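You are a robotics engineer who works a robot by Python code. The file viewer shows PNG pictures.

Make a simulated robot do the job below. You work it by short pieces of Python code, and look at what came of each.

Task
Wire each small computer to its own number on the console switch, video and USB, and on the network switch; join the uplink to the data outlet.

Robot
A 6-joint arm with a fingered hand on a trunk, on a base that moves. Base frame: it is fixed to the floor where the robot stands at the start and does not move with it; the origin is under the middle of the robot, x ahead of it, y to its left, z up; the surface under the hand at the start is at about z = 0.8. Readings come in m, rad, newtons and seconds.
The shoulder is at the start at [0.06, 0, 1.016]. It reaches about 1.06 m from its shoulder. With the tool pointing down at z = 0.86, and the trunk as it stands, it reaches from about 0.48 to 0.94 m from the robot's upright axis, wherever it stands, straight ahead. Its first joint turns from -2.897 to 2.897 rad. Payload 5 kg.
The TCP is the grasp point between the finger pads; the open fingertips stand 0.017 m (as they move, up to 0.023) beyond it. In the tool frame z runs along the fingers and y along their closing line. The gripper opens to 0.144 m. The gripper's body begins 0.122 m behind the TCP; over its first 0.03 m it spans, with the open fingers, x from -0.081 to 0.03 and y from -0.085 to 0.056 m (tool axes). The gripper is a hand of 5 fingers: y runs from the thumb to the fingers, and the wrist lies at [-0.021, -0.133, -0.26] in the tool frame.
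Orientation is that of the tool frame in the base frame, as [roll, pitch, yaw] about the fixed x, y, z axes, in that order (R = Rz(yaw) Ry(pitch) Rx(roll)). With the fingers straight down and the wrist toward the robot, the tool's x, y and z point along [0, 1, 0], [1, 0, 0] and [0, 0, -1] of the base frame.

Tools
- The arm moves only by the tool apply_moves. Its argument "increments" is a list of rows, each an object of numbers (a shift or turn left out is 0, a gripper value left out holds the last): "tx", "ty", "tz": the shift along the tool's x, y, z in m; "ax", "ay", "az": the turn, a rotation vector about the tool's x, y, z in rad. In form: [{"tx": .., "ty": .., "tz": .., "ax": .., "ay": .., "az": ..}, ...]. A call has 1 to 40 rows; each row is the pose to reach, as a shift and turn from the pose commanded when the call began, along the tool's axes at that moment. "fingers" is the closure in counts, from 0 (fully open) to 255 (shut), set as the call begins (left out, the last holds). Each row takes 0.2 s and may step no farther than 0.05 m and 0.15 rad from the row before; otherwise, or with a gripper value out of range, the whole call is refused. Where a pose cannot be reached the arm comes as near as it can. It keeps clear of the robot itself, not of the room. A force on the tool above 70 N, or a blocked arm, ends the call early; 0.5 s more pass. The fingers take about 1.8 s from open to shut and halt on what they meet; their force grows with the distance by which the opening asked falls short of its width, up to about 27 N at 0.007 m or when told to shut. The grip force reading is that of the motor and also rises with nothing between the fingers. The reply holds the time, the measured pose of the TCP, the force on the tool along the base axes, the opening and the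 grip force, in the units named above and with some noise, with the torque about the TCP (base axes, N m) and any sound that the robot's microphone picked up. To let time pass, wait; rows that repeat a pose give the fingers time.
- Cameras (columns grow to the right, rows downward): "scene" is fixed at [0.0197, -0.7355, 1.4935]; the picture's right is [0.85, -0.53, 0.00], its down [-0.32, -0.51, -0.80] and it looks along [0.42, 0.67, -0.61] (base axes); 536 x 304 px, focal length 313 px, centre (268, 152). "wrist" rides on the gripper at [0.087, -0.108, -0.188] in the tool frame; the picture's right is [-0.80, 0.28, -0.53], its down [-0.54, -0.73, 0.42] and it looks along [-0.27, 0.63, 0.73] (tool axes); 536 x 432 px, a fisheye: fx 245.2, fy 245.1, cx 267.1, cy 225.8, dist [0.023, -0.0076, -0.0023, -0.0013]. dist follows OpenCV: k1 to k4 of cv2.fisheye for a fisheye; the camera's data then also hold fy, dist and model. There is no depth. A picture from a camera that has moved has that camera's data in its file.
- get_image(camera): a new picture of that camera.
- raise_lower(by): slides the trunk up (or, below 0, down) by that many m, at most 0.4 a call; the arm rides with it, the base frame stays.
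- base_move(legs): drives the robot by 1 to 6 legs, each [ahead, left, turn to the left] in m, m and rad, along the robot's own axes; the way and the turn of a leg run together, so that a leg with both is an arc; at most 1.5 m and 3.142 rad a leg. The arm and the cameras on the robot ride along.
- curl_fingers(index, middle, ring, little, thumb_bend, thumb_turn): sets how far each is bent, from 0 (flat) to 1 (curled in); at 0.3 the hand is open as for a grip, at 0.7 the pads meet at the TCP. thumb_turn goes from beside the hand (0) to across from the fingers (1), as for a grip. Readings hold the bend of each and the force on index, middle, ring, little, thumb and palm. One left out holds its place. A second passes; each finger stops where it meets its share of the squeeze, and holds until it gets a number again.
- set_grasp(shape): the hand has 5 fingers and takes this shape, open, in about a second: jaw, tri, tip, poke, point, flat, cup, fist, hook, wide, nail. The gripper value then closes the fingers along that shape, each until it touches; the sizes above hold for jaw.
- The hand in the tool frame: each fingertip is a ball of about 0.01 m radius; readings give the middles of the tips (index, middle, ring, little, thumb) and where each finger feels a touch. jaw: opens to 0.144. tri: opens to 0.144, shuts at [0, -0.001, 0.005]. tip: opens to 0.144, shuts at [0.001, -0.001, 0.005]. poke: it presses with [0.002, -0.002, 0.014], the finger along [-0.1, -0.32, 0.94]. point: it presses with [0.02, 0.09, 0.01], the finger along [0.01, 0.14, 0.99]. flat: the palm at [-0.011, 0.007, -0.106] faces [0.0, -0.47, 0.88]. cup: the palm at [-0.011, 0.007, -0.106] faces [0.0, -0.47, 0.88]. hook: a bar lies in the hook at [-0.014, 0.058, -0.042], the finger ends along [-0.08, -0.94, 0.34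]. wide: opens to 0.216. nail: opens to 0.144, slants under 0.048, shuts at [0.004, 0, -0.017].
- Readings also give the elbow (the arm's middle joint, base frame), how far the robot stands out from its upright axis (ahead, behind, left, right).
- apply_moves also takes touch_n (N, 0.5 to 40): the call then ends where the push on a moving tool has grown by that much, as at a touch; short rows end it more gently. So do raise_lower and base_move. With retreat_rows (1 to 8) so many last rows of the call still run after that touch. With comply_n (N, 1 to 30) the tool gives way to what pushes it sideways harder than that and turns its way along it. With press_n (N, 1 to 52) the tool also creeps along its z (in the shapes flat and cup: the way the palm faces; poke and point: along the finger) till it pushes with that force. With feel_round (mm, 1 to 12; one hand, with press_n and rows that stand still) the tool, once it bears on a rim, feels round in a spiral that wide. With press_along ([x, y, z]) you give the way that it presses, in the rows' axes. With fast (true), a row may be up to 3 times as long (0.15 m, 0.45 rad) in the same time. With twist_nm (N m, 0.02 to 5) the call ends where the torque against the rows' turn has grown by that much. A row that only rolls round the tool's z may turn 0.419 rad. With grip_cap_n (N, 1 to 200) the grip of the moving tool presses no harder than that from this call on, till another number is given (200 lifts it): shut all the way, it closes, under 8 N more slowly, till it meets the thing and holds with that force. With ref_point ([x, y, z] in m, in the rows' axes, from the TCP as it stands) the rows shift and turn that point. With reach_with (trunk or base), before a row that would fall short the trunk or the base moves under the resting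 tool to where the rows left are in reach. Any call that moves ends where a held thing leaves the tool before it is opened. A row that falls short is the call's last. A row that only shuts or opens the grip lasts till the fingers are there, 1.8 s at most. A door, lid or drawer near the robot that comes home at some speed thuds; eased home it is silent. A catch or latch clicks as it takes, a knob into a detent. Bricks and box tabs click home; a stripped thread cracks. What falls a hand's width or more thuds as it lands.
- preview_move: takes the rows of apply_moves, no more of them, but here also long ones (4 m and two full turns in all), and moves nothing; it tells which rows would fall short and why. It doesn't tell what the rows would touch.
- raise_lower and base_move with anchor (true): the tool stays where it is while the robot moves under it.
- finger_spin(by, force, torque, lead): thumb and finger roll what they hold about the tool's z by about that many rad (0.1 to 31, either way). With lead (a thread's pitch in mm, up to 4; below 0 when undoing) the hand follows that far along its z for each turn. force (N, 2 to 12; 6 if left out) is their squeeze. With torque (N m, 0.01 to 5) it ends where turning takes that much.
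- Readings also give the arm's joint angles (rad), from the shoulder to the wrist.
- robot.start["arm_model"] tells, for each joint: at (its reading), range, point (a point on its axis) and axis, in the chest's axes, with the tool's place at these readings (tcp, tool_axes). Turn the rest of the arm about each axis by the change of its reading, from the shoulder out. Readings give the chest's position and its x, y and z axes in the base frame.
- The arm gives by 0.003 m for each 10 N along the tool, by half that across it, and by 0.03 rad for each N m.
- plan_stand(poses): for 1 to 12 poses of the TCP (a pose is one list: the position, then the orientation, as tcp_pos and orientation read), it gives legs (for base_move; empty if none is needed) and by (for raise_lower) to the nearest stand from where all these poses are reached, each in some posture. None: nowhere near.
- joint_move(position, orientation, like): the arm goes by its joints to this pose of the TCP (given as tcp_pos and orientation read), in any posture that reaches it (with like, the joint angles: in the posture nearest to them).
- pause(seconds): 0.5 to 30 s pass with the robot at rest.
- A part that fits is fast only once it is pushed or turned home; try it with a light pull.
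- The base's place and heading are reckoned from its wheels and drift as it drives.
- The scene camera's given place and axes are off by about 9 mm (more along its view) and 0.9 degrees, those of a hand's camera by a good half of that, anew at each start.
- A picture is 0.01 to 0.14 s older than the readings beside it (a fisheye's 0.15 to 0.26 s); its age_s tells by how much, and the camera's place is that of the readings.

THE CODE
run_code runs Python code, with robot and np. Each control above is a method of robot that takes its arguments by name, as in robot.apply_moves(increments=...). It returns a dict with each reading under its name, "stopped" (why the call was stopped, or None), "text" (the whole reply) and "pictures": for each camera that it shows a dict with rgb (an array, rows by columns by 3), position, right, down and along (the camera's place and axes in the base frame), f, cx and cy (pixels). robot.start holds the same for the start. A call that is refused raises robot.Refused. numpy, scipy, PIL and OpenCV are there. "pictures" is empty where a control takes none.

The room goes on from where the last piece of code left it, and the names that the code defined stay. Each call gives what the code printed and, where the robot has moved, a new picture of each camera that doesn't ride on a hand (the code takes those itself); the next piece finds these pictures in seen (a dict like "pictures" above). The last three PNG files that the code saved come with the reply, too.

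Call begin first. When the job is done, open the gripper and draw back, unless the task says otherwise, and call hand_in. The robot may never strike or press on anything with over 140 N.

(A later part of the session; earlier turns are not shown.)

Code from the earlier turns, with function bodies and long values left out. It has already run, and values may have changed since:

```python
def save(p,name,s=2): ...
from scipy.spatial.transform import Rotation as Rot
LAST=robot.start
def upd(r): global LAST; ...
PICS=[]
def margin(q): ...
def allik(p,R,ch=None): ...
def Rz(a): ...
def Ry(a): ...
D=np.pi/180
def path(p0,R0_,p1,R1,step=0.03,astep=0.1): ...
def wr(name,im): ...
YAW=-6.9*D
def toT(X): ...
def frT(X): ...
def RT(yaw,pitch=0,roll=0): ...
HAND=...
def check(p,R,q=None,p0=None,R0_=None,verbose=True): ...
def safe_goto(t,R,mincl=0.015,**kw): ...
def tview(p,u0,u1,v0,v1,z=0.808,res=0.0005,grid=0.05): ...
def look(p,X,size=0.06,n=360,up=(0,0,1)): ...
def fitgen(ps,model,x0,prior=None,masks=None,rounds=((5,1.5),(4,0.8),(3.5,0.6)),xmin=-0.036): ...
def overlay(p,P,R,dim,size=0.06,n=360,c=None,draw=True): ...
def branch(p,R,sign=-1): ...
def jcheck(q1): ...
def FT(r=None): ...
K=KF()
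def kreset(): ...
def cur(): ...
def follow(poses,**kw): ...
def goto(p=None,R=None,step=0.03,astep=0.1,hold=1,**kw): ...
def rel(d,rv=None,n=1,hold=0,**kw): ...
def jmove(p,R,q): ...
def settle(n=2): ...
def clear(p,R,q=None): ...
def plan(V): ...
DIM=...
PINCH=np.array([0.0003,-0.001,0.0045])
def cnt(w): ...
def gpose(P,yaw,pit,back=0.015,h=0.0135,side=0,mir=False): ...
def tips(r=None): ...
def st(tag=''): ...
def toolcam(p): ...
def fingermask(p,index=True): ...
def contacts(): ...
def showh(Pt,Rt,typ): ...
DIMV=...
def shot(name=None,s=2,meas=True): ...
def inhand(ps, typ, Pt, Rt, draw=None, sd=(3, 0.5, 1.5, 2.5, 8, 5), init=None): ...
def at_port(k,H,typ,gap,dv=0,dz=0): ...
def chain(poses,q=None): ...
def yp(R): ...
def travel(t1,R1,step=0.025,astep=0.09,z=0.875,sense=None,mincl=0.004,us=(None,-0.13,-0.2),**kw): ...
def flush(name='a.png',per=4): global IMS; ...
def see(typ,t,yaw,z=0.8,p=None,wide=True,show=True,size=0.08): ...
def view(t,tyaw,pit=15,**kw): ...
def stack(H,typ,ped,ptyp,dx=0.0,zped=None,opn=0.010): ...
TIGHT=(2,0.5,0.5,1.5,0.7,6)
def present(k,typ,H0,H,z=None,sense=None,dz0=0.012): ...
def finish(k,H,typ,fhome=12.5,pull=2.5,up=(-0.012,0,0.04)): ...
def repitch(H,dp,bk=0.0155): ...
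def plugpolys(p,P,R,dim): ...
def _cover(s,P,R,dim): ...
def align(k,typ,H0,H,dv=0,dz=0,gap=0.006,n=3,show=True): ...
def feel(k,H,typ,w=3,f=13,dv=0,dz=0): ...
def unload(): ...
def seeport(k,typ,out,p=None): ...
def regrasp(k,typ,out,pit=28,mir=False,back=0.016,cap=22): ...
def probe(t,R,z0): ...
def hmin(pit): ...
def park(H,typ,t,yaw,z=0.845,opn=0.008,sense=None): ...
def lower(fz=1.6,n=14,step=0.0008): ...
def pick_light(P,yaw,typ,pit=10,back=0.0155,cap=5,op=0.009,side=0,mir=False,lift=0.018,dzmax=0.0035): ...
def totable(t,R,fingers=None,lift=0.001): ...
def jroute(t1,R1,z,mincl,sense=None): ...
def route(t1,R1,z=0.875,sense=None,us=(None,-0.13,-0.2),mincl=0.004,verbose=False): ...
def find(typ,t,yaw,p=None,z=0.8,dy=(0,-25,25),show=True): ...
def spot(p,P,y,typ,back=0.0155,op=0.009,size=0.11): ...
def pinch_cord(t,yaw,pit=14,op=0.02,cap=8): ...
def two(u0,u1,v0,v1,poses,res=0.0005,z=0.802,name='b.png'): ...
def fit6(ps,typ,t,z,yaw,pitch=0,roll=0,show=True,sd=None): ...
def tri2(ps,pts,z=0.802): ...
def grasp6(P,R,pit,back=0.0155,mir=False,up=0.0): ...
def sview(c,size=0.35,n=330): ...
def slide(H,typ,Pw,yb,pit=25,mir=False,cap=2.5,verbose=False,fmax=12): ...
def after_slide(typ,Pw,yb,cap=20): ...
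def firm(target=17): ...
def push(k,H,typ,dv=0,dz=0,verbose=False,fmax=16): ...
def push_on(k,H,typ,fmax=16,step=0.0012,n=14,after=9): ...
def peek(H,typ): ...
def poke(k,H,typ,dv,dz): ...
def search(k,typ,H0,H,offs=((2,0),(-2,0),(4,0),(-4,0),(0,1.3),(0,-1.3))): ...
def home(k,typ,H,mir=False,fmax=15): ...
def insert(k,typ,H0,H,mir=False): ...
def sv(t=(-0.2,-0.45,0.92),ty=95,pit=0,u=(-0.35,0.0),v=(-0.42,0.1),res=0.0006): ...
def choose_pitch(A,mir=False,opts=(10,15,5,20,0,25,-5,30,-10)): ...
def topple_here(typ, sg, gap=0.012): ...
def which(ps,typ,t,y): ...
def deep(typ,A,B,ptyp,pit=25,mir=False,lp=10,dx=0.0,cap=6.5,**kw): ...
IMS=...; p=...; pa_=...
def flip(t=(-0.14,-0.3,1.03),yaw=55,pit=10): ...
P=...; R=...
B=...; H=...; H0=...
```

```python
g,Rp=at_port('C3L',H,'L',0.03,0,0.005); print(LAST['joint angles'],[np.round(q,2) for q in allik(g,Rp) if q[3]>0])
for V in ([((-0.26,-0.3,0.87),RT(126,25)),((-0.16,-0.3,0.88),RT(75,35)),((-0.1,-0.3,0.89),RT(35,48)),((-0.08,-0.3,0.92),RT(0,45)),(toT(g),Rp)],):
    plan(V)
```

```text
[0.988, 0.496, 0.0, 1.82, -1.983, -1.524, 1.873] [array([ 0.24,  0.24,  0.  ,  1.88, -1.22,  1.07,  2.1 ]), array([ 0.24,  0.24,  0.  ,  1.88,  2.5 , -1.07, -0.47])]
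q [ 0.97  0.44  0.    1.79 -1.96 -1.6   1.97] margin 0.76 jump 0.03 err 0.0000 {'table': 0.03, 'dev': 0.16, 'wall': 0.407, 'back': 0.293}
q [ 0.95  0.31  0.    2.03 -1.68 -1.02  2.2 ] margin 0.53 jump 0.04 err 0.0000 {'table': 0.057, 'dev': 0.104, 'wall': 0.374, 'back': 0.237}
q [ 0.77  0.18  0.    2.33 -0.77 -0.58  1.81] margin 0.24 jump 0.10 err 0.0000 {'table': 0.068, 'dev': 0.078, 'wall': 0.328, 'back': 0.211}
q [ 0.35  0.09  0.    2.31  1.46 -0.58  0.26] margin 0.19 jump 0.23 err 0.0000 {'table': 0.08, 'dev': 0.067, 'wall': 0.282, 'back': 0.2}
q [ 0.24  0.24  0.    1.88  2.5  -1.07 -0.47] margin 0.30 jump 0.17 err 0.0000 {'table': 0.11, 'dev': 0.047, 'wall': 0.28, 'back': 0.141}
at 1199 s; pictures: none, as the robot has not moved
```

```python
def via(V,step=0.018,astep=0.06,**kw):
    ps=[(frT(t),R) for t,R in V]; q,M,J,E,C=chain(ps); assert M>0.03 and J<0.36 and E<0.002 and min(C.values())>0.003,(M,J,E,C)
    p0,R0_=cur(); poses=[]
    for p,R in ps: poses+=path(p0,R0_,p,R,step,astep); p0,R0_=p,R
    r=follow(poses+[poses[-1]],**kw); e=np.linalg.norm(np.array(r['tcp_pos'])-ps[-1][0])
    if r['stopped'] or e>0.006: print(r['text'][-200:],e); raise RuntimeError('via failed')
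try:
    via(V[:4]); shot(); H=inhand([PICS[-1]],'L',*H0,IMS,sd=TIGHT); showh(*H,'L')
    H=present('C3L','L',H0,H,z=0.92,dz0=0.005); save(PICS[-1],'b.png',1)
    print(insert('C3L','L',H0,H)[0])
finally: flush()
```

```text
nose [25.5 -0.2 17.4] roll 3.6 yaw 7.3 pitch 25.0 contacts in plug [[-17.2, -6.3, 0.4], [-15.7, 6.6, -0.6]]
at C3L T [-0.0601 -0.3001  0.9375] F [ 0.3 -0.3 -0.3] w 0.0058 ff [21.7, 21.8] tips [[1.7, 15.9, 7.0], [-2.2, -11.6, 3.0]] touch [[-0.0003, 0.0097, 0.0057], None, None, None, [-0.0014, -0.0041, 0.0042]] 
  nose [26.2 -0.2 17.4] roll 1.0 yaw 7.3 pitch 25.0 contacts in plug [[-17.0, -6.7, -0.0], [-15.4, 6.9, 1.3]]
  nose [26.  -0.2 17.8] roll 0.4 yaw 6.8 pitch 25.1 contacts in plug [[-16.7, -7.0, 0.4], [-16.2, 7.1, 1.3]]
poke 0.4 0.7 [[-1.7, -0.7, -0.3], [-3.2, -1.5, -0.3], [-3.3, -2.1, -1.2]] depth 3.2
push_on 6.2:5.5 7.4:7.6 8.6:10.8 9.8:11.5 11.0:11.4 12.2:11.4 13.4:11.9 14.6:14.5 15.8:16.9 [ 9.9 -3.4 -0.7]
gap 6.2 [ 0.  -0.1  1.4] [np.float64(0.457)]
regrasp T [-0.0253 -0.3068  0.9361] F [-1.7 -1.7 -0. ] w 0.0085 ff [20.8, 19.2] tips [[2.5, 13.4, 6.4], [1.0, -15.7, 4.6]] touch [[0.0027, 0.006, 0.0055], None, None, None, [0.0011, -0.0078, 0.0038]] 
push_on 7.0:3.0 8.2:6.2 9.4:8.6 10.6:11.4 11.8:12.3 13.0:14.5 14.2:16.5 15.4:13.1* [10.4 -1.6  0. ]
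home [10.7 -1.7 -0.5] [-16.6   2.1  -0.1] []
pull [10.3 -0.4  1.2] [ 5.3 -1.9 -0.1]
True
at 1258 s; pictures: scene, b.png, a.png
```

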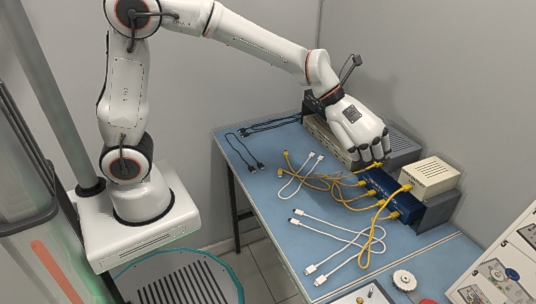

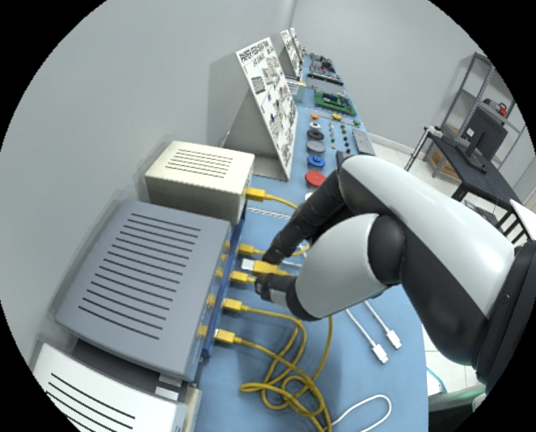

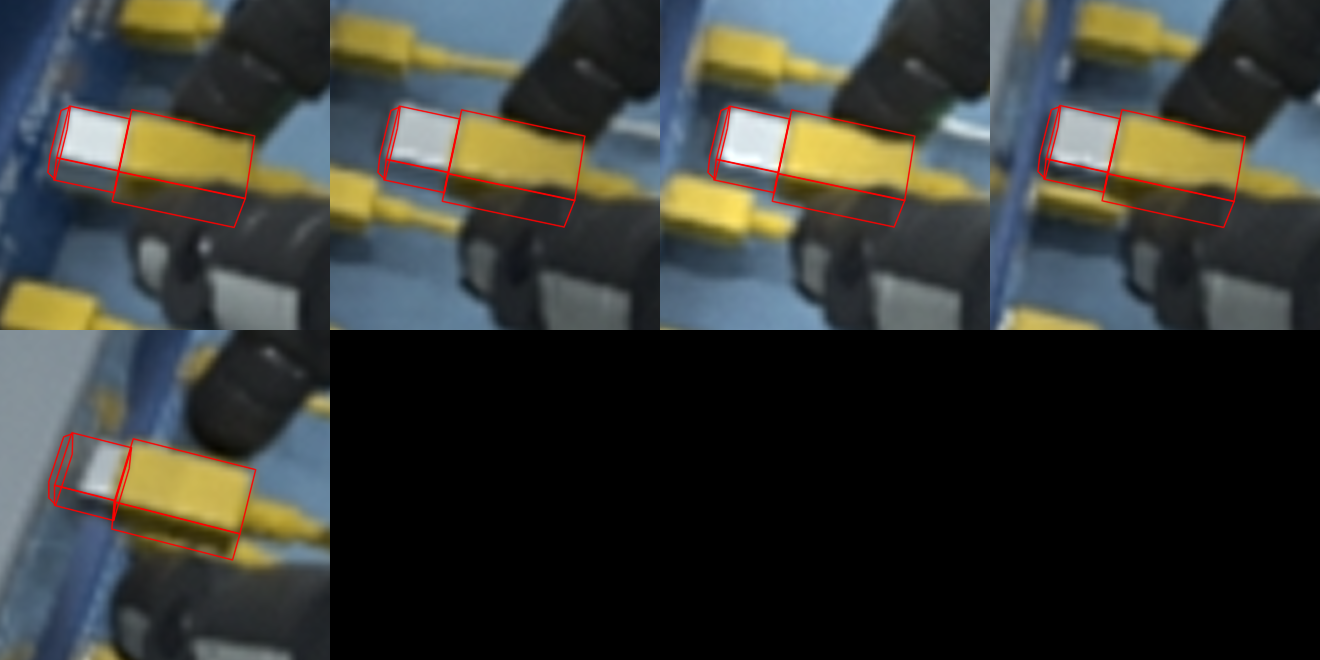

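```python
rel((-0.04,0,0.02),n=3); via([((-0.12,-0.3,1.0),RT(0,45)),((-0.14,-0.3,1.0),RT(35,48)),((-0.2,-0.33,0.98),RT(75,35)),((-0.22,-0.36,0.93),RT(110,10))],fingers=cnt(0.02)); p=shot(); wr('b.png',tview(PICS[-1],-0.35,0.0,-0.42,0.1,res=0.0006,z=0.805))
```

```text
Traceback (most recent call last):
  File "code120", line 2, in <module>
    rel((-0.04,0,0.02),n=3); via([((-0.12,-0.3,1.0),RT(0,45)),((-0.14,-0.3,1.0),RT(35,48)),((-0.2,-0.33,0.98),RT(75,35)),((-0.22,-0.36,0.93),RT(110,10))],fingers=cnt(0.02)); p=shot(); wr('b.png',tview(PICS[-1],-0.35,0.0,-0.42,0.1,res=0.0006,z=0.805))
                             ~~~^^^^^^^^^^^^^^^^^^^^^^^^^^^^^^^^^^^^^^^^^^^^^^^^^^^^^^^^^^^^^^^^^^^^^^^^^^^^^^^^^^^^^^^^^^^^^^^^^^^^^^^^^^^^^^^^^^^^^^^^^^^^^^^^^^^^^^^^^^^^
  File "code119", line 3, in via
    ps=[(frT(t),R) for t,R in V]; q,M,J,E,C=chain(ps); assert M>0.03 and J<0.36 and E<0.002 and min(C.values())>0.003,(M,J,E,C)
                                                              ^^^^^^^^^^^^^^^^^^^^^^^^^^^^^^^^^^^^^^^^^^^^^^^^^^^^^^^
AssertionError: (np.float64(0.16744236843880156), np.float64(1.6091230462673831), np.float64(8.71010445577564e-05), {'table': 0.116, 'dev': 0.073, 'wall': 0.249, 'back': 0.203})
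at 1259 s; pictures: scene
```

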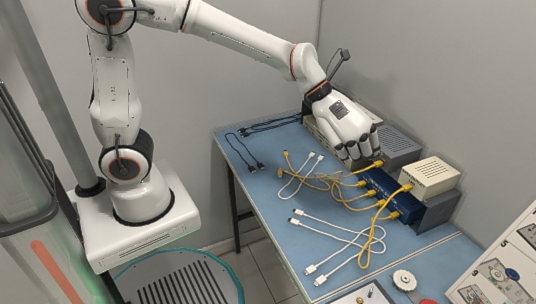

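```python
def to_branch(sg,t=None,cands=None):
    if np.sign(LAST['joint angles'][5])==sg: return
    t0=toT(K.p); 
    if t0[2]<1.0: safe_goto((min(t0[0],-0.1),t0[1],1.02),K.R,mincl=0.0)
    t=t or (-0.16,float(np.clip(t0[1],-0.3,-0.1)),1.04); best=None
    for y,pit in cands or ([(0,25),(20,20),(45,10),(70,10),(100,10)] if sg>0 else [(0,40),(70,25),(100,25),(130,20)]):
        R=RT(y,pit); q=branch(frT(t),R,sg)
        if q is None or margin(q)<0.1 or abs(q[5])<0.25: continue
        cl,lo,hi=jcheck(q); dev=np.linalg.norm(hi-lo)
        if min(cl.values())>0.05 and lo[2]>0.97 and (best is None or dev<best[0]): best=(dev,R,q)
    assert best; jmove(frT(t),best[1],best[2])
to_branch(1); p=sv((-0.22,-0.36,0.93),110,10)
```

```text
[0.731, -0.087, 0.0, 1.948, 0.232, 0.843, -0.674] None
at 1268 s; pictures: scene, b.png
```

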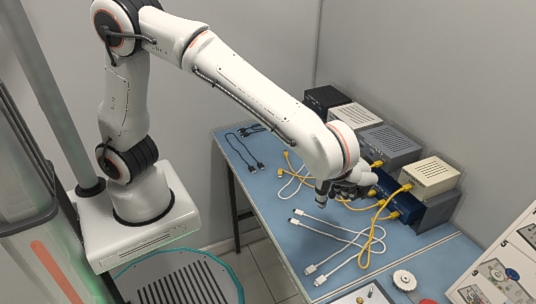

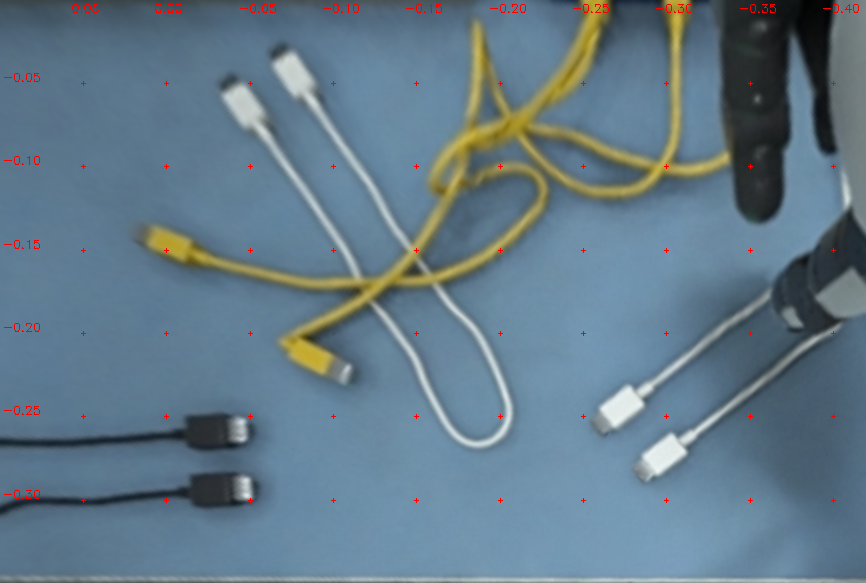

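```python
def grab_slide(P,y,typ,pit=10,back=0.012,cap=3.5,op=0.008,mir=False,side=0):
    g,Rp=gpose(P,y,pit,back=back,h=hmin(-pit if mir else pit),mir=mir,side=side); fg=cnt(DIM[typ][1]+op)
    travel(toT(g+[0,0,0.028]),Rp,z=0.85,fingers=fg,grip_cap_n=cap); settle(1); goto(g+[0,0,0.004],Rp,step=0.006,touch_n=6); lower()
    rel((0,0,-0.0003),hold=2,fingers=255,grip_cap_n=cap,meas=False); rel((0,0,0),hold=2); st('held')
    Pt=K.R.T@(P-K.p); Rt=K.R.T@Rz(YAW+y*D); return Pt+Rt[:,1]*(Rt[:,1]@(np.array([0,-0.0008,0.006])-Pt)),Rt
try:
    p=view((-0.28,-0.289),128); A=find('U',(-0.281,-0.289),127,p); H=grab_slide(*A,'U'); peek(H,'U')
    rel((0,0,0.0015),hold=2,meas=False); st(); rel((-0.012,0.016,0),n=5,hold=2,meas=False); st(); peek(H,'U')
    rel((0,0,0.006),n=3,hold=2,meas=False); st(); peek(H,'U')
finally: flush()
```

```text
find U [-0.2812 -0.2906  0.804 ] yaw 128.5 [0.11]
held T [-0.2718 -0.3002  0.8182] F [-0.1 -0.3  2.5] w 0.0076 ff [4.3, 4.8] tips [[1.3, 14.6, 6.2], [-0.2, -17.0, 4.8]] touch [[0.001, 0.0071, 0.0101], None, None, None, [-0.0021, -0.0096, 0.0098]] 
 T [-0.2716 -0.2997  0.8195] F [-0.3 -0.1  3.2] w 0.0071 ff [3.5, 2.0] tips [[2.7, 9.3, 5.4], [0.6, -13.9, 3.8]] touch [[0.0014, 0.0066, 0.0114], None, None, None, [-0.0009, -0.0092, 0.0111]] 
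 T [-0.2848 -0.2839  0.8212] F [-0.3 -1.5  4.2] w 0.0067 ff [0.0, 4.2] tips [[2.1, 7.9, 4.5], [-1.0, -12.5, 2.3]] touch [None, None, None, None, [-0.0041, -0.0086, 0.0113]] 
 T [-0.2849 -0.2834  0.821 ] F [-0.   0.3  0.8] w 0.0067 ff [0.0, 1.1] tips [[2.1, 7.9, 4.5], [0.2, -11.9, 2.8]] touch [None, None, None, None, [-0.0024, -0.0056, 0.0079]] stopped in row 2: the held thing left the tool; the commanded pose is now the measured one
at 1288 s; pictures: scene, a.png
```

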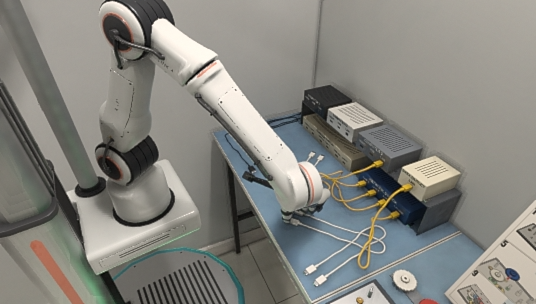

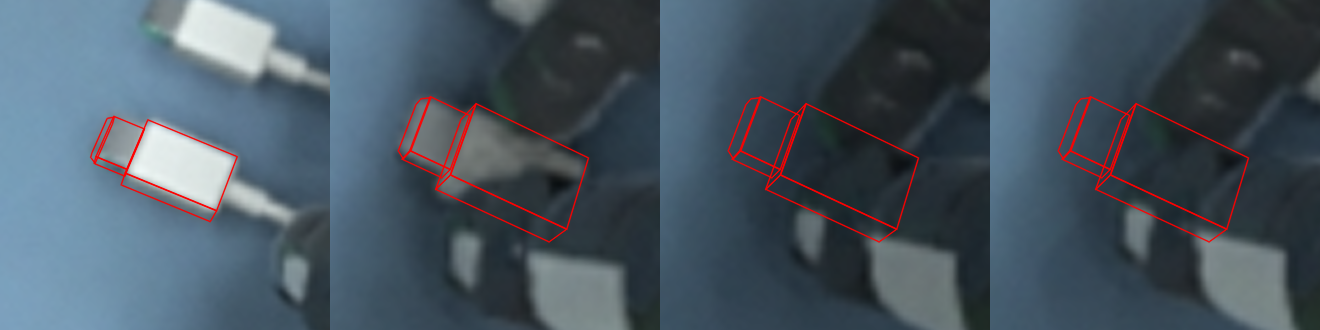

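```python
def doze(t,dirn,dist,back=False,pit=18,fingers=252,off=0):
    # push along heading dirn with the nail edges; t is the spot under the ball centres
    R=RT(dirn+180,-pit) if back else RT(dirn,pit); c=toT(frT((t[0],t[1],0.814))-R@PINCH); z=totable(c[:2],R,fingers,lift=0.0012); print('doze z',z)
    d=np.array([np.cos(dirn*D),np.sin(dirn*D),0]); rel(d*dist,n=int(dist/0.004)+1,touch_n=10,hold=1); st(); rel(-d*0.004); rel((0,0,0.03),n=3)
def along(A,b,s=0): 
    t=toT(A[0])[:2]; y=A[1]*D; return t-b*np.array([np.cos(y),np.sin(y)])+s*np.array([-np.sin(y),np.cos(y)])
try:
    rel((0,0,0.025),n=2); p=view((-0.27,-0.28),128); A=find('U',(-0.281,-0.290),128,p); B=find('U',(-0.253,-0.267),130,p)
    doze(along(A,0.040,-0.019),A[1]+90,0.04,back=True)
    p=view((-0.27,-0.29),128); wr('b.png',tview(PICS[-1],-0.35,-0.15,-0.42,-0.2,res=0.0005,z=0.805))
finally: flush()
```

```text
find U [-0.2829 -0.2896  0.804 ] yaw 132.5 [0.1]
find U [-0.2514 -0.2634  0.804 ] yaw 130.1 [0.12]
doze z 0.8189
 T [-0.2706 -0.3318  0.8185] F [1.1 0.1 1.8] w 0.0 ff [0.1, 0.0] tips [[3.5, 5.1, 5.3], [-0.7, -13.3, 4.8]] touch None
at 1326 s; pictures: scene, b.png, a.png
```

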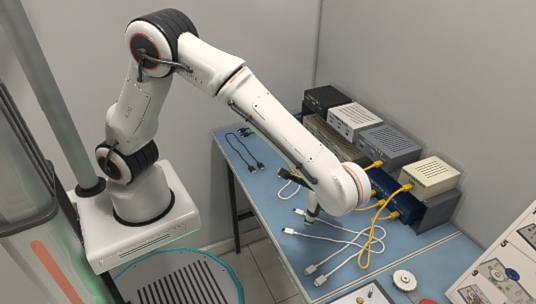

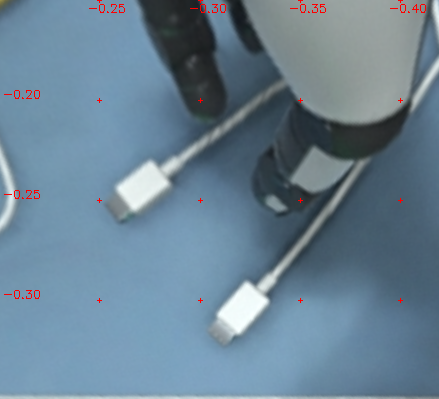

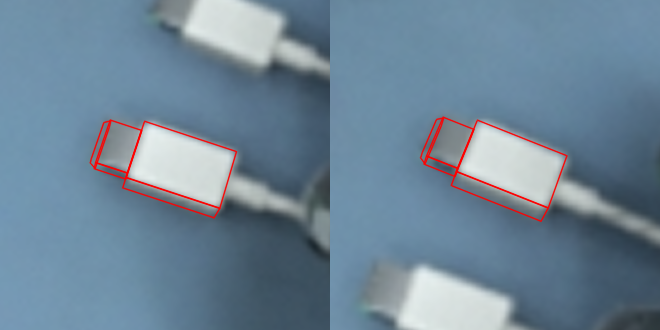

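```python
import types
print(toT(K.p),yp(K.R),np.round(LAST['joint angles'],2))
p=shot('a.png'); wr('b.png',tview(p,-0.35,-0.1,-0.52,-0.15,res=0.0004,z=0.805))
```

```text
[-0.2394 -0.3288  0.849 ] (np.float64(127.8796112574519), np.float64(15.009199294098629)) [ 0.96  0.44  0.    1.79  0.3   1.44 -2.19]
at 1326 s; pictures: scene, a.png, b.png
```

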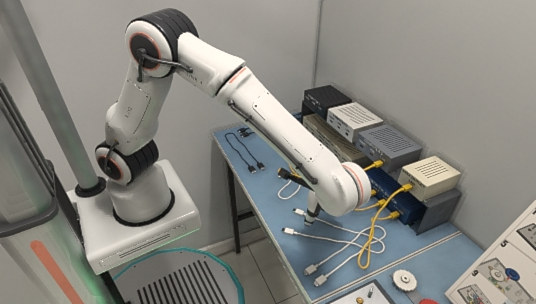

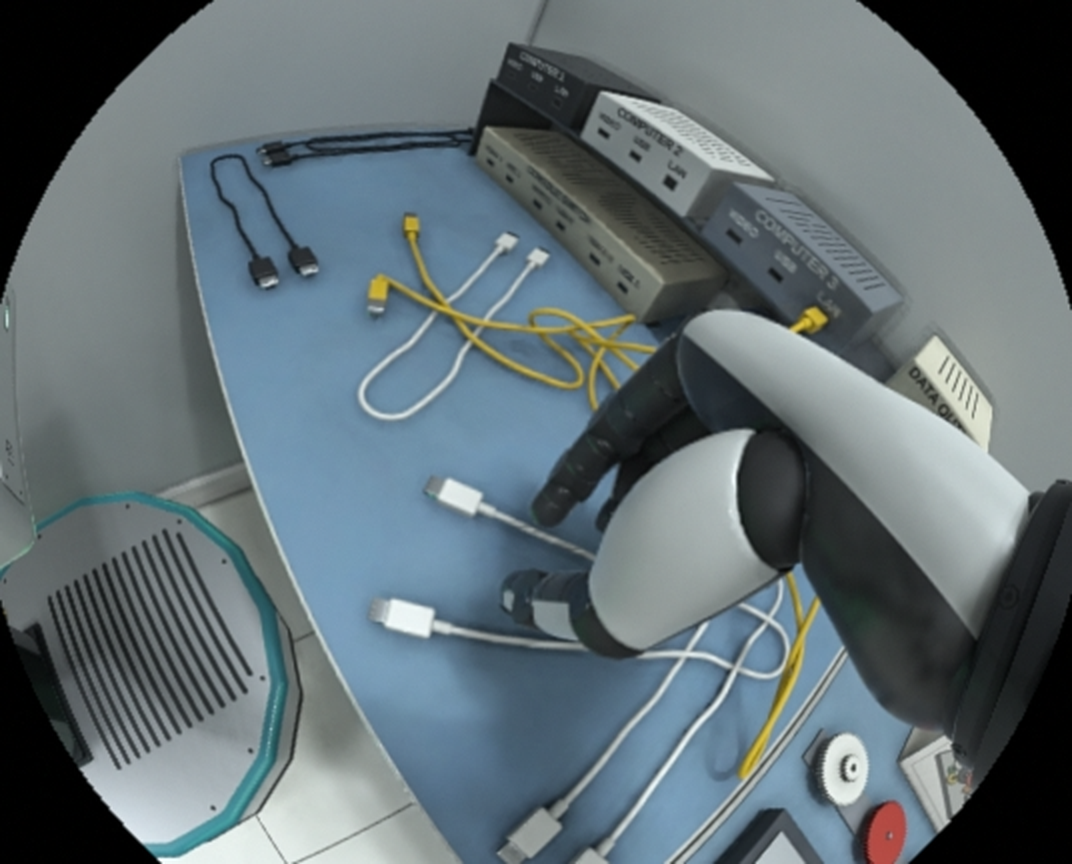

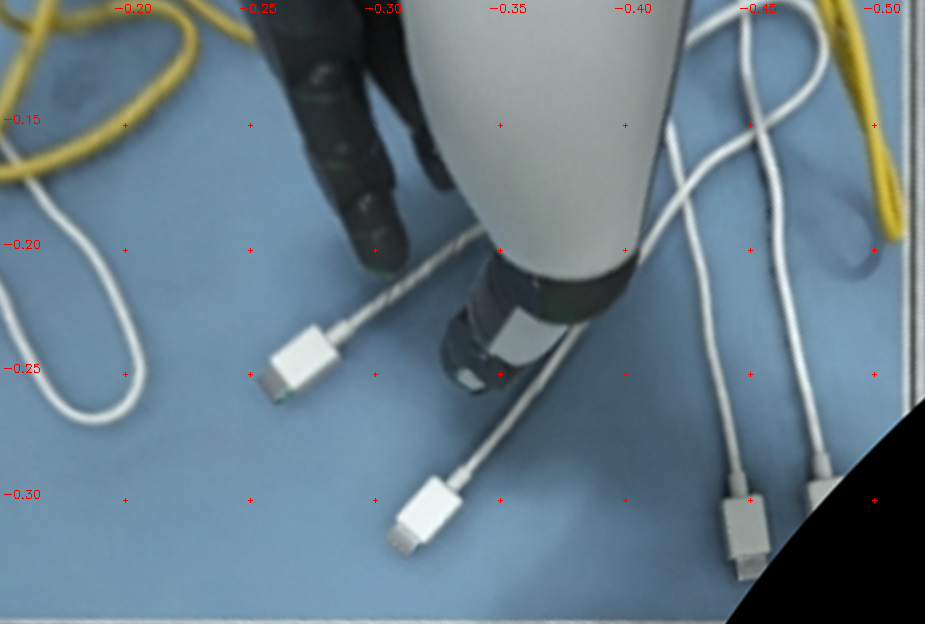

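```python
A=find('U',(-0.252,-0.264),130,p); B=find('U',(-0.308,-0.316),143,p)
goto(K.p+[0,0,0.02],RT(130,0))
r=upd(robot.set_grasp(shape='nail')); print(r['text'][-700:])
for c in (160,190,205,215,225,235,255):
    rel((0,0,0),hold=4,fingers=c,grip_cap_n=5); print(c,LAST['width'],np.round(np.array(LAST['fingertips'])*1e3,1).tolist(),LAST.get('finger bend') or [k for k in LAST if 'bend' in k or 'curl' in k])
    if c in(205,255): p=shot(); IMS.append(look(p,K.p,0.12,330))
flush()
```

```text
find U [-0.2519 -0.2636  0.804 ] yaw 130.4 [0.11]
find U [-0.3135 -0.3142  0.804 ] yaw 138.5 [0.13]
, -0.001, 2.144]
force: [0.6, -0.5, 0.2]
torque: [0.02, -0.01, -0.01]
width: 0.1357
finger_force: 0.1
shape: nail
bend: [0.3, 0.93, 0.95, 0.96, 0.34, 0.98]
finger forces: [0.0, 0.1, 0.0, 0.1, 0.0, 0.1]
fingertips: [[0.0005, 0.0802, 0.0036], [-0.013, -0.0047, -0.0672], [-0.0351, -0.0103, -0.0792], [-0.0513, -0.0125, -0.0883], [-0.0003, -0.0824, 0.0038]]
joint angles: [0.953, 0.248, 0.0, 1.981, 0.435, 1.216, -2.309]
elbow: [0.1307, -0.1023, 1.3477]
trunk travel left (down, up): [-0.425, 0.165]
robot x, y, heading: [0.0016, -0.0021, -0.0]
stands out: [0.518, 0.319, 0.319, 0.446]
chest position: [0.0003, 0.0002, 1.015]
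chest axes: [[1.0, 0.0, -0.0005], [0.0, 1.0, 0.0006], [0.0005, -0.0006, 1.0]]
160 0.0526 [[0.9, 36.8, -11.8], [-13.0, -4.7, -67.2], [-35.1, -10.3, -79.2], [-51.3, -12.5, -88.3], [0.1, -37.8, -12.6]] ['bend']
190 0.0372 [[3.6, 28.5, -15.9], [-12.4, -6.0, -67.5], [-35.4, -9.8, -78.1], [-51.1, -12.6, -88.0], [1.7, -28.9, -18.5]] ['bend']
205 0.0274 [[4.4, 23.9, -15.7], [-11.7, -5.7, -66.2], [-35.9, -10.7, -78.8], [-51.6, -12.0, -87.5], [3.4, -24.2, -17.6]] ['bend']
215 0.0238 [[3.7, 22.0, -15.8], [-11.5, -4.4, -66.1], [-35.0, -10.5, -78.8], [-51.6, -12.0, -87.5], [3.4, -23.2, -18.4]] ['bend']
225 0.0164 [[4.0, 19.5, -16.0], [-11.5, -4.4, -66.1], [-35.4, -9.5, -77.2], [-51.5, -11.8, -87.6], [2.8, -19.2, -17.8]] ['bend']
235 0.011 [[3.7, 16.1, -16.1], [-11.9, -4.3, -67.7], [-36.7, -10.3, -79.4], [-50.9, -11.9, -87.6], [2.6, -17.4, -17.1]] ['bend']
255 0.0 [[5.8, 7.0, -16.6], [-12.2, -3.8, -80.6], [-36.4, -7.9, -90.0], [-51.4, -9.0, -97.6], [3.1, -9.6, -18.2]] ['bend']
at 1342 s; pictures: scene, a.png
```

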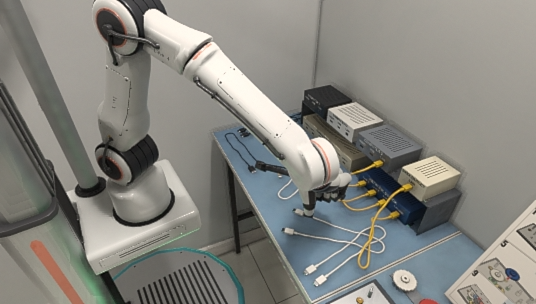

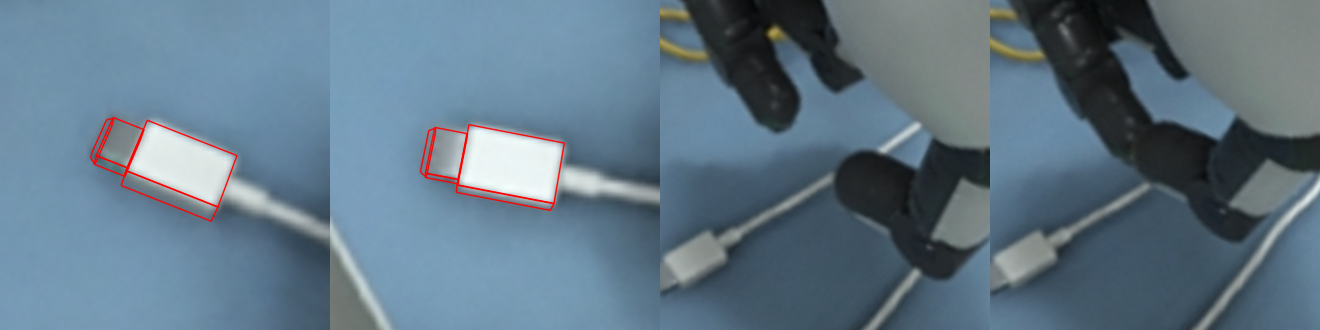

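```python
NP=np.array([0.0038,-0.0005,-0.0168])
def npose(P,yaw,back=0.013,h=0.011,pit=0,mir=False):
    R=RT(yaw+180,-pit) if mir else RT(yaw,pit); c=P+Rz(YAW+yaw*D)@[-back,0,0]; c[2]=0.8+h
    return c-R@NP,R
g,Rp=npose(*A); print(toT(g))
check(g+[0,0,0.02],Rp)
goto(g+[0,0,0.03],Rp,fingers=cnt(0.026)); settle(1); st(); p=shot(); IMS.append(look(p,A[0],0.12,330))
goto(g+[0,0,0.006],Rp,step=0.005,touch_n=5); st(); lower(fz=2); st('down'); p=shot(); IMS.append(look(p,A[0],0.08,330))
flush()
```

```text
[-0.2406 -0.2761  0.7942]
q [ 0.87  0.26  0.    2.13  0.6   1.04 -2.35] margin 0.43 jump 0.03 err 0.0000 {'table': 0.0, 'dev': 0.158, 'wall': 0.353, 'back': 0.291}
 T [-0.2417 -0.276   0.8255] F [ 0.5 -0.   0. ] w 0.0268 ff [0.1, 0.0] tips [[3.8, 23.8, -16.6], [2.7, -24.6, -17.5]] touch None 
 T [-0.2398 -0.2765  0.7998] F [-0.3 -0.7 -1.4] w 0.0268 ff [0.1, 0.0] tips [[3.8, 23.8, -16.6], [2.7, -24.6, -17.5]] touch None 
down T [-0.2395 -0.2746  0.7944] F [-0.4 -0.1  3.3] w 0.0276 ff [3.6, 0.1] tips [[3.1, 23.2, -16.1], [2.7, -24.6, -17.5]] touch [[0.0088, 0.0182, -0.006], None, None, None, None]
at 1354 s; pictures: scene, a.png
```

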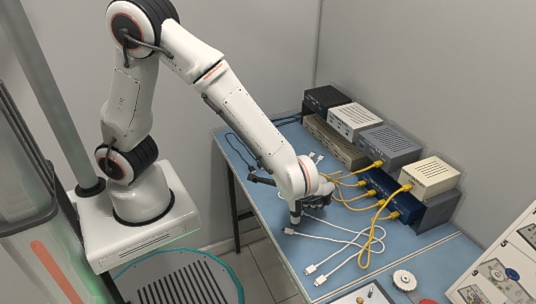

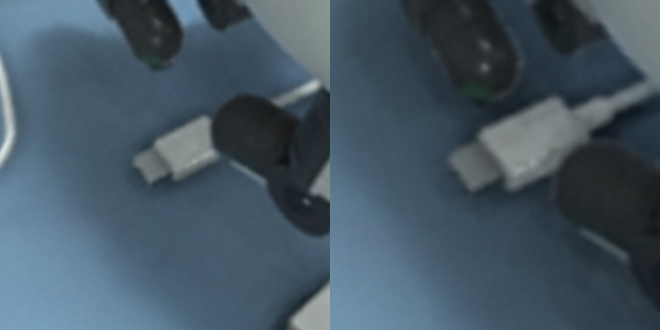

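```python
r=rel((0,0,0),hold=3,fingers=255,grip_cap_n=5,press_n=3,meas=False); st('shut'); print(r['text'][:200])
kreset(); print(toT(K.p))
p=shot(); IMS.append(look(p,A[0],0.08,330))
rel((0,0,0.016),n=2,hold=1); st('lift'); p=shot(); IMS.append(look(p,A[0]+[0,0,0.016],0.08,330))
r=upd(robot.pause(seconds=3)); st('later'); p=shot(); IMS.append(look(p,A[0]+[0,0,0.016],0.08,330))
flush()
```

```text
shut T [-0.2397 -0.2747  0.7942] F [ 0.9 -0.2  2.2] w 0.0109 ff [6.4, 4.4] tips [[3.7, 14.3, -15.5], [2.2, -18.0, -17.8]] touch [[0.0059, 0.0063, -0.0118], None, None, None, [0.0031, -0.009, -0.0158]] 
time: 1356.1
tcp_pos: [0.4412, -0.2425, 0.7942]
orientation: [3.139, 0.0, 2.154]
force: [1.0, 0.3, 2.8]
mean force: [0.91, -0.34, 2.23]
torque: [0.03, 0.04, -0.04]
width: 0.0109
finger_force: 4.9
shap
[-0.2397 -0.2747  0.7942]
lift T [-0.24   -0.2754  0.8083] F [ 0.5 -0.  -0.2] w 0.0104 ff [3.4, 3.2] tips [[3.7, 14.3, -15.5], [2.2, -18.0, -17.8]] touch [[0.0045, 0.0068, -0.014], None, None, None, [0.0038, -0.0087, -0.0138]] 
later T [-0.2399 -0.2753  0.8079] F [-0.  -0.1 -0.2] w 0.0091 ff [3.9, 3.7] tips [[5.3, 14.3, -16.2], [2.9, -19.0, -17.4]] touch [[0.0051, 0.0062, -0.0129], None, None, None, [0.0037, -0.0098, -0.0128]]
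at 1362 s; pictures: scene, a.png
```

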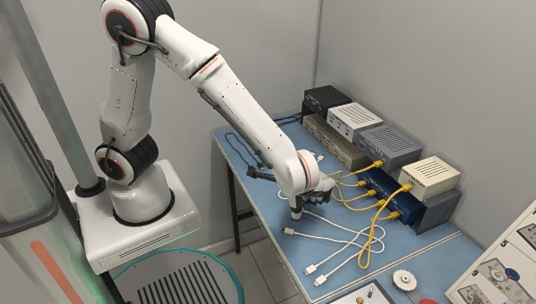

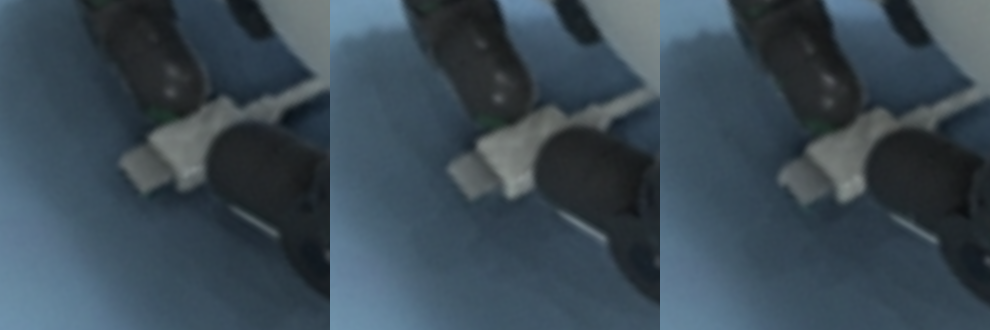

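```python
rel((0,0,-0.008),hold=1)
def hold_rec(n,dt=2):
    for i in range(n):
        upd(robot.pause(seconds=dt)); c=contacts(); t=tips()
        print('%.0f'%LAST['time'],'w',LAST['width'],'ff',LAST['finger forces'][0],LAST['finger forces'][4],None if c is None else np.round((np.array(c)-t)*1e3,1).tolist(),np.round(t*1e3,1).tolist())
        if c is None: break
hold_rec(6); p=shot(); IMS.append(look(p,A[0]+[0,0,0.008],0.08,330)); flush()
```

```text
1364 w 0.009 ff 4.0 3.7 [[-0.9, -7.8, 1.9], [0.1, 9.9, 4.5]] [[5.4, 14.0, -15.0], [2.9, -19.0, -17.4]]
1366 w 0.009 ff 4.1 3.8 [[-0.3, -8.7, 1.7], [0.4, 9.6, 4.6]] [[5.4, 14.0, -15.0], [2.9, -19.0, -17.4]]
1368 w 0.009 ff 4.0 3.7 [[0.6, -8.4, 1.8], [0.1, 8.9, 4.6]] [[5.4, 14.0, -15.0], [2.9, -19.0, -17.4]]
1370 w 0.0086 ff 3.8 4.2 [[-5.1, -8.0, 9.0], [-3.6, 8.7, 8.7]] [[4.0, 13.9, -16.4], [4.3, -18.4, -16.8]]
1372 w 0.0086 ff 3.8 4.3 [[-5.2, -7.7, 8.4], [-3.3, 8.1, 10.2]] [[4.0, 13.9, -16.4], [3.8, -18.0, -17.0]]
1374 w 0.0086 ff 3.8 4.2 [[-5.5, -7.4, 8.3], [-4.1, 8.4, 10.9]] [[4.0, 13.9, -16.4], [3.8, -18.0, -17.0]]
at 1375 s; pictures: scene, a.png
```

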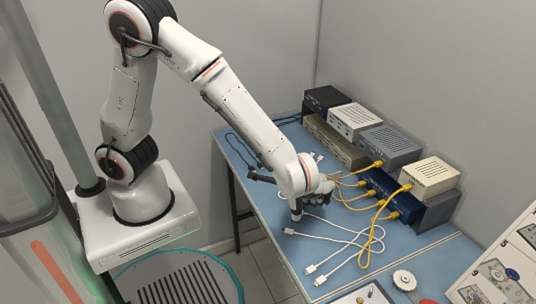

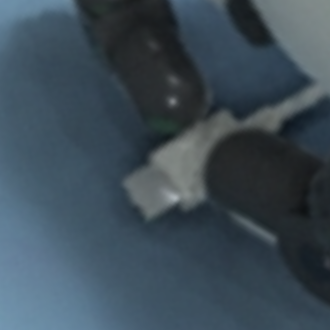

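```python
def nailH(typ,back=0.013):
    return np.array([NP[0]+back,-0.002,NP[2]+0.011-DIM[typ][2]/2]),np.diag([1.,-1,-1])
print(TIGHT)
H0=nailH('U')
def nfit(p,typ,H0,sd=(3,2,2,5,10,6),show=True,init=None):
    q=toolcam(p); dm=np.array(DIMV[typ]); sd=np.array(sd,float); Pt,Rt=H0; bk=0.012; c0=Pt-Rt[:,0]*bk
    def model(x):
        R=Rt@Rot.from_rotvec(x[3:6]*0.04).as_matrix(); return c0+Rt@x[:3]/1e3+R@[bk,0,0],R,dm
    def prior(x): return np.r_[x[:3]/sd[:3],x[3:]*0.04/D/sd[3:]]
    x,c_,s_=fitgen([q],model,np.zeros(6),prior=prior,masks=[fingermask(p)],rounds=((7,2.2),(6,1.6),(5,1.1),(4,0.8),(3.5,0.65)),xmin=-0.03); P,R,_=model(x)
    if show: IMS.append(overlay(q,P,R,dm,size=0.06,n=330))
    print('nfit',np.round(x[:3],1),np.round(x[3:]*0.04/D,1),np.round(c_,2)); return P,R
p=shot(); H=nfit(p,'U',H0); showh(*H,'U')
for cap in (9,14,20):
    rel((0,0,0),hold=3,fingers=255,grip_cap_n=cap); hold_rec(2,1.5); p=shot(); H=nfit(p,'U',H0); showh(*H,'U')
    if contacts() is None: break
flush()
```

```text
(2, 0.5, 0.5, 1.5, 0.7, 6)
nfit [ 0.3  1.7 -0.5] [ 7.1  1.9 -1. ] [0.13]
  nose [26.1 -3.4 -8.6] roll 7.2 yaw -0.9 pitch 1.9 contacts in plug [[-17.6, -9.7, -0.6], [-17.2, 5.7, -3.2]]
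1378 w 0.0077 ff 7.9 8.9 [[-5.7, -6.9, 7.8], [-4.5, 7.5, 10.9]] [[4.7, 13.7, -15.3], [3.7, -17.7, -17.9]]
1379 w 0.0077 ff 7.9 8.9 [[-5.6, -6.5, 8.4], [-4.8, 7.7, 10.8]] [[4.7, 13.7, -15.3], [3.7, -17.7, -17.9]]
nfit [ 0.2  1.5 -1.1] [8.3 1.5 2.9] [0.12]
  nose [26.  -4.6 -8.2] roll 8.3 yaw 2.9 pitch 1.3 contacts in plug [[-18.9, -10.6, -0.8], [-17.9, 5.7, -3.4]]
1382 w 0.0072 ff 11.1 12.2 [[-4.4, -6.1, 8.6], [-4.2, 7.7, 10.9]] [[5.2, 13.2, -15.0], [3.3, -18.3, -17.4]]
1383 w 0.0072 ff 11.1 12.0 [[-5.0, -6.1, 8.1], [-3.3, 8.1, 10.9]] [[5.2, 13.2, -15.0], [3.3, -18.3, -17.4]]
nfit [ 0.9  1.7 -1. ] [ 4.2 -0.2  4.3] [0.13]
  nose [26.6 -5.3 -8.9] roll 4.2 yaw 4.3 pitch -0.4 contacts in plug [[-18.0, -10.7, -1.1], [-17.2, 6.4, -2.0]]
1386 w 0.0066 ff 16.3 17.5 [[-5.8, -7.6, 8.2], [-5.3, 8.2, 10.8]] [[5.2, 13.2, -15.0], [4.8, -18.3, -16.8]]
1388 w 0.0066 ff 16.3 17.5 [[-5.2, -7.1, 7.9], [-4.2, 8.7, 11.2]] [[5.2, 13.2, -15.0], [4.8, -18.3, -16.8]]
nfit [ 1.6  1.9 -1.1] [ 6.6 -0.9 -1.3] [0.14]
  nose [27.4 -3.4 -9.1] roll 6.6 yaw -1.4 pitch -0.8 contacts in plug [[-18.1, -9.7, -0.6], [-19.3, 5.5, -2.9]]
at 1388 s; pictures: scene, a.png
```

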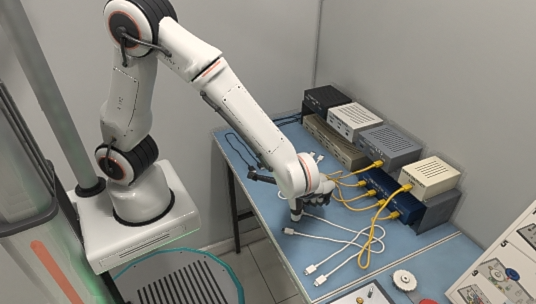

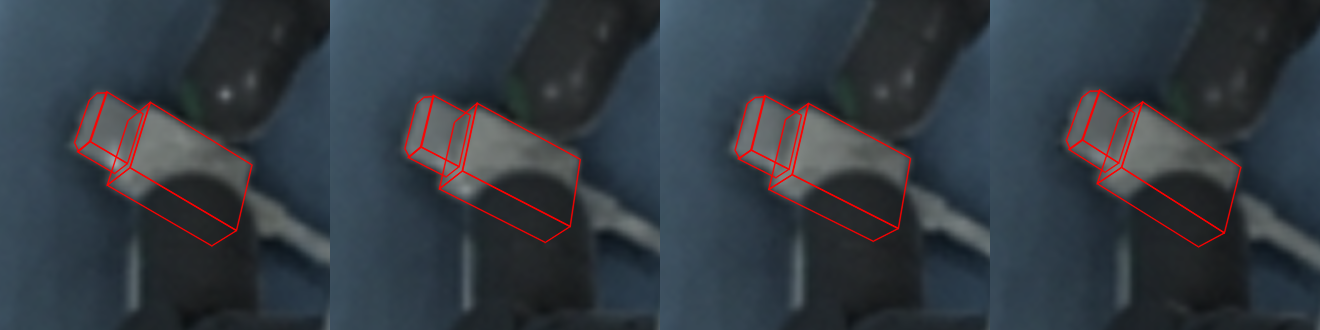

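```python
print(np.round(HAND,3))
def nailHp(typ,pit,roll=0,back=0.015):
    R=RT(0,pit,roll); c=np.array([0.003,-0.002,-0.008]); Rt=R.T@Rz(YAW); return c+Rt@[back,0,0],Rt
for k in ('KU3','KU1','KV1','C3U','C1U','C1V'):
    for pit,roll in ((0,0),(10,0),(15,0),(20,0),(25,0),(20,10),(20,-10)):
        Hh=nailHp('U',pit,roll); g,Rp=at_port(k,Hh,'U',-0.009); q=branch(g,Rp,1)
        print(k,pit,roll,None if q is None else (round(margin(q),2),round(q[5],2)),{a:float(b) for a,b in clear(g,Rp,q).items() if a!='table'})
g,Rp=at_port('C3U',H,'U',0); print(np.round(Rot.from_matrix(Rz(-YAW)@Rp@np.diag([1,-1,-1])).as_euler('ZYX')/D,1),Rz(-YAW)@Rp[:,2])
```

```text
[[ 0.    -0.018  0.004  0.009]
 [ 0.    -0.032 -0.02   0.013]
 [ 0.    -0.05  -0.055  0.017]
 [ 0.    -0.05  -0.1    0.03 ]
 [ 0.    -0.05  -0.14   0.035]
 [ 0.     0.018  0.005  0.009]
 [ 0.003  0.036 -0.02   0.012]
 [ 0.006  0.052 -0.055  0.013]
 [ 0.012  0.04  -0.11   0.02 ]
 [-0.015  0.043 -0.06   0.013]
 [-0.04   0.04  -0.07   0.013]
 [-0.065  0.035 -0.08   0.013]
 [-0.015  0.01  -0.055  0.012]
 [-0.04   0.005 -0.065  0.012]
 [-0.06   0.    -0.075  0.012]
 [-0.06   0.02  -0.12   0.022]
 [-0.02   0.025 -0.125  0.025]
 [-0.025 -0.03  -0.16   0.045]
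 [-0.021 -0.091 -0.204  0.048]
 [ 0.087 -0.108 -0.188  0.03 ]
 [-0.021 -0.133 -0.26   0.06 ]]
KU3 0 0 (np.float64(1.07), np.float64(1.38)) {'dev': -0.017, 'wall': 0.211, 'back': 0.034}
KU3 10 0 (np.float64(0.89), np.float64(1.16)) {'dev': 0.004, 'wall': 0.212, 'back': 0.067}
KU3 15 0 (np.float64(0.81), np.float64(1.07)) {'dev': 0.006, 'wall': 0.214, 'back': 0.083}
KU3 20 0 (np.float64(0.73), np.float64(0.98)) {'dev': 0.004, 'wall': 0.216, 'back': 0.101}
KU3 25 0 (np.float64(0.55), np.float64(0.92)) {'dev': 0.003, 'wall': 0.22, 'back': 0.118}
KU3 20 10 (np.float64(0.73), np.float64(0.83)) {'dev': 0.004, 'wall': 0.251, 'back': 0.101}
KU3 20 -10 (np.float64(0.67), np.float64(1.16)) {'dev': -0.002, 'wall': 0.185, 'back': 0.101}
KU1 0 0 (np.float64(1.17), np.float64(1.69)) {'dev': -0.017, 'wall': 0.005, 'back': 0.034}
KU1 10 0 (np.float64(1.04), np.float64(1.48)) {'dev': 0.004, 'wall': 0.007, 'back': 0.067}
KU1 15 0 (np.float64(0.89), np.float64(1.39)) {'dev': 0.006, 'wall': 0.008, 'back': 0.083}
KU1 20 0 (np.float64(0.74), np.float64(1.31)) {'dev': 0.004, 'wall': 0.01, 'back': 0.101}
KU1 25 0 (np.float64(0.58), np.float64(1.25)) {'dev': 0.003, 'wall': 0.013, 'back': 0.118}
KU1 20 10 (np.float64(0.75), np.float64(1.12)) {'dev': 0.004, 'wall': 0.046, 'back': 0.101}
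KU1 20 -10 (np.float64(0.77), np.float64(1.5)) {'dev': 0.004, 'wall': -0.022, 'back': 0.101}
KV1 0 0 (np.float64(1.08), np.float64(1.78)) {'dev': -0.017, 'wall': -0.039, 'back': 0.034}
KV1 10 0 (np.float64(1.05), np.float64(1.56)) {'dev': 0.004, 'wall': -0.037, 'back': 0.067}
KV1 15 0 (np.float64(0.91), np.float64(1.47)) {'dev': 0.006, 'wall': -0.036, 'back': 0.083}
KV1 20 0 (np.float64(0.76), np.float64(1.39)) {'dev': 0.004, 'wall': -0.034, 'back': 0.101}
KV1 25 0 (np.float64(0.6), np.float64(1.32)) {'dev': 0.003, 'wall': -0.031, 'back': 0.118}
KV1 20 10 (np.float64(0.74), np.float64(1.19)) {'dev': 0.004, 'wall': 0.003, 'back': 0.101}
KV1 20 -10 (np.float64(0.81), np.float64(1.58)) {'dev': 0.004, 'wall': -0.066, 'back': 0.101}
C3U 0 0 (np.float64(1.06), np.float64(1.45)) {'dev': 0.003, 'wall': 0.282, 'back': 0.034}
C3U 10 0 (np.float64(0.95), np.float64(1.21)) {'dev': 0.005, 'wall': 0.281, 'back': 0.067}
C3U 15 0 (np.float64(0.88), np.float64(1.09)) {'dev': 0.006, 'wall': 0.28, 'back': 0.083}
C3U 20 0 (np.float64(0.79), np.float64(0.99)) {'dev': 0.004, 'wall': 0.279, 'back': 0.101}
C3U 25 0 (np.float64(0.72), np.float64(0.89)) {'dev': 0.003, 'wall': 0.279, 'back': 0.118}
C3U 20 10 (np.float64(0.83), np.float64(0.92)) {'dev': 0.004, 'wall': 0.291, 'back': 0.101}
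C3U 20 -10 (np.float64(0.76), np.float64(1.1)) {'dev': 0.004, 'wall': 0.269, 'back': 0.101}
C1U 0 0 (np.float64(0.9), np.float64(1.96)) {'dev': 0.003, 'wall': -0.009, 'back': 0.034}
C1U 10 0 (np.float64(1.13), np.float64(1.72)) {'dev': 0.005, 'wall': -0.009, 'back': 0.067}
C1U 15 0 (np.float64(1.08), np.float64(1.62)) {'dev': 0.006, 'wall': -0.008, 'back': 0.083}
C1U 20 0 (np.float64(0.98), np.float64(1.52)) {'dev': 0.004, 'wall': -0.007, 'back': 0.101}
C1U 25 0 (np.float64(0.83), np.float64(1.45)) {'dev': 0.003, 'wall': -0.005, 'back': 0.118}
C1U 20 10 (np.float64(0.97), np.float64(1.36)) {'dev': 0.004, 'wall': 0.03, 'back': 0.101}
C1U 20 -10 (np.float64(1.01), np.float64(1.69)) {'dev': 0.004, 'wall': -0.039, 'back': 0.101}
C1V 0 0 (np.float64(0.79), np.float64(2.07)) {'dev': 0.003, 'wall': -0.054, 'back': 0.034}
C1V 10 0 (np.float64(1.05), np.float64(1.81)) {'dev': 0.005, 'wall': -0.054, 'back': 0.067}
C1V 15 0 (np.float64(1.14), np.float64(1.7)) {'dev': 0.006, 'wall': -0.053, 'back': 0.083}
C1V 20 0 (np.float64(0.99), np.float64(1.61)) {'dev': 0.004, 'wall': -0.052, 'back': 0.101}
C1V 25 0 (np.float64(0.85), np.float64(1.53)) {'dev': 0.003, 'wall': -0.05, 'back': 0.118}
C1V 20 10 (np.float64(0.96), np.float64(1.44)) {'dev': 0.004, 'wall': -0.015, 'back': 0.101}
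C1V 20 -10 (np.float64(1.05), np.float64(1.78)) {'dev': 0.004, 'wall': -0.084, 'back': 0.101}
[ 1.3  1.  -6.6] [-0.0146 -0.1156 -0.9932]
at 1388 s; pictures: none, as the robot has not moved
```

```python
lower(fz=1.2,n=16); st('set'); rel((0,0,0),hold=4,fingers=cnt(0.026)); rel((0,0,0.025),n=3,hold=1)
def npose(P,yaw,back=0.0145,h=0.011,pit=15,mir=False,roll=0):
    R=RT(yaw+180,-pit,roll) if mir else RT(yaw,pit,roll); c=P+Rz(YAW+yaw*D)@[-back,0,0]; c[2]=0.8+h
    return c-R@NP,R
g,Rp=npose(*A); goto(g+[0,0,0.03],Rp); settle(1); p=shot(); A=find('U',toT(A[0])[:2],A[1],p)
g,Rp=npose(*A); goto(g+[0,0,0.006],Rp,step=0.005,touch_n=5); lower(fz=2); st('down'); print('ball h',(K.p+K.R@NP)[2],(np.array(LAST['tcp_pos'])+K.R@NP)[2])
p=shot(); A=see('U',toT(A[0])[:2],A[1],p=p,wide=False)
flush()
```

```text
set T [-0.2408 -0.2745  0.7998] F [ 0.9 -0.7  2.7] w 0.0069 ff [17.3, 21.3] tips [[5.2, 13.2, -15.0], [4.8, -18.3, -16.8]] touch [[0.0004, 0.0064, -0.0063], None, None, None, [0.0006, -0.0103, -0.007]] 
find U [-0.2534 -0.2632  0.804 ] yaw 130.3 [0.13]
down T [-0.2436 -0.2722  0.7939] F [ 0.6 -0.2  3.6] w 0.0282 ff [3.2, 1.6] tips [[3.6, 23.8, -16.3], [3.4, -25.3, -17.9]] touch [[-0.0027, 0.0169, -0.0072], None, None, None, [-0.0017, -0.0163, -0.0066]] 
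ball h 0.8100154371772371 0.8111105344433067
see U [-0.2533 -0.2624  0.804 ] yaw 131.9 [0.3]
at 1404 s; pictures: scene, a.png
```

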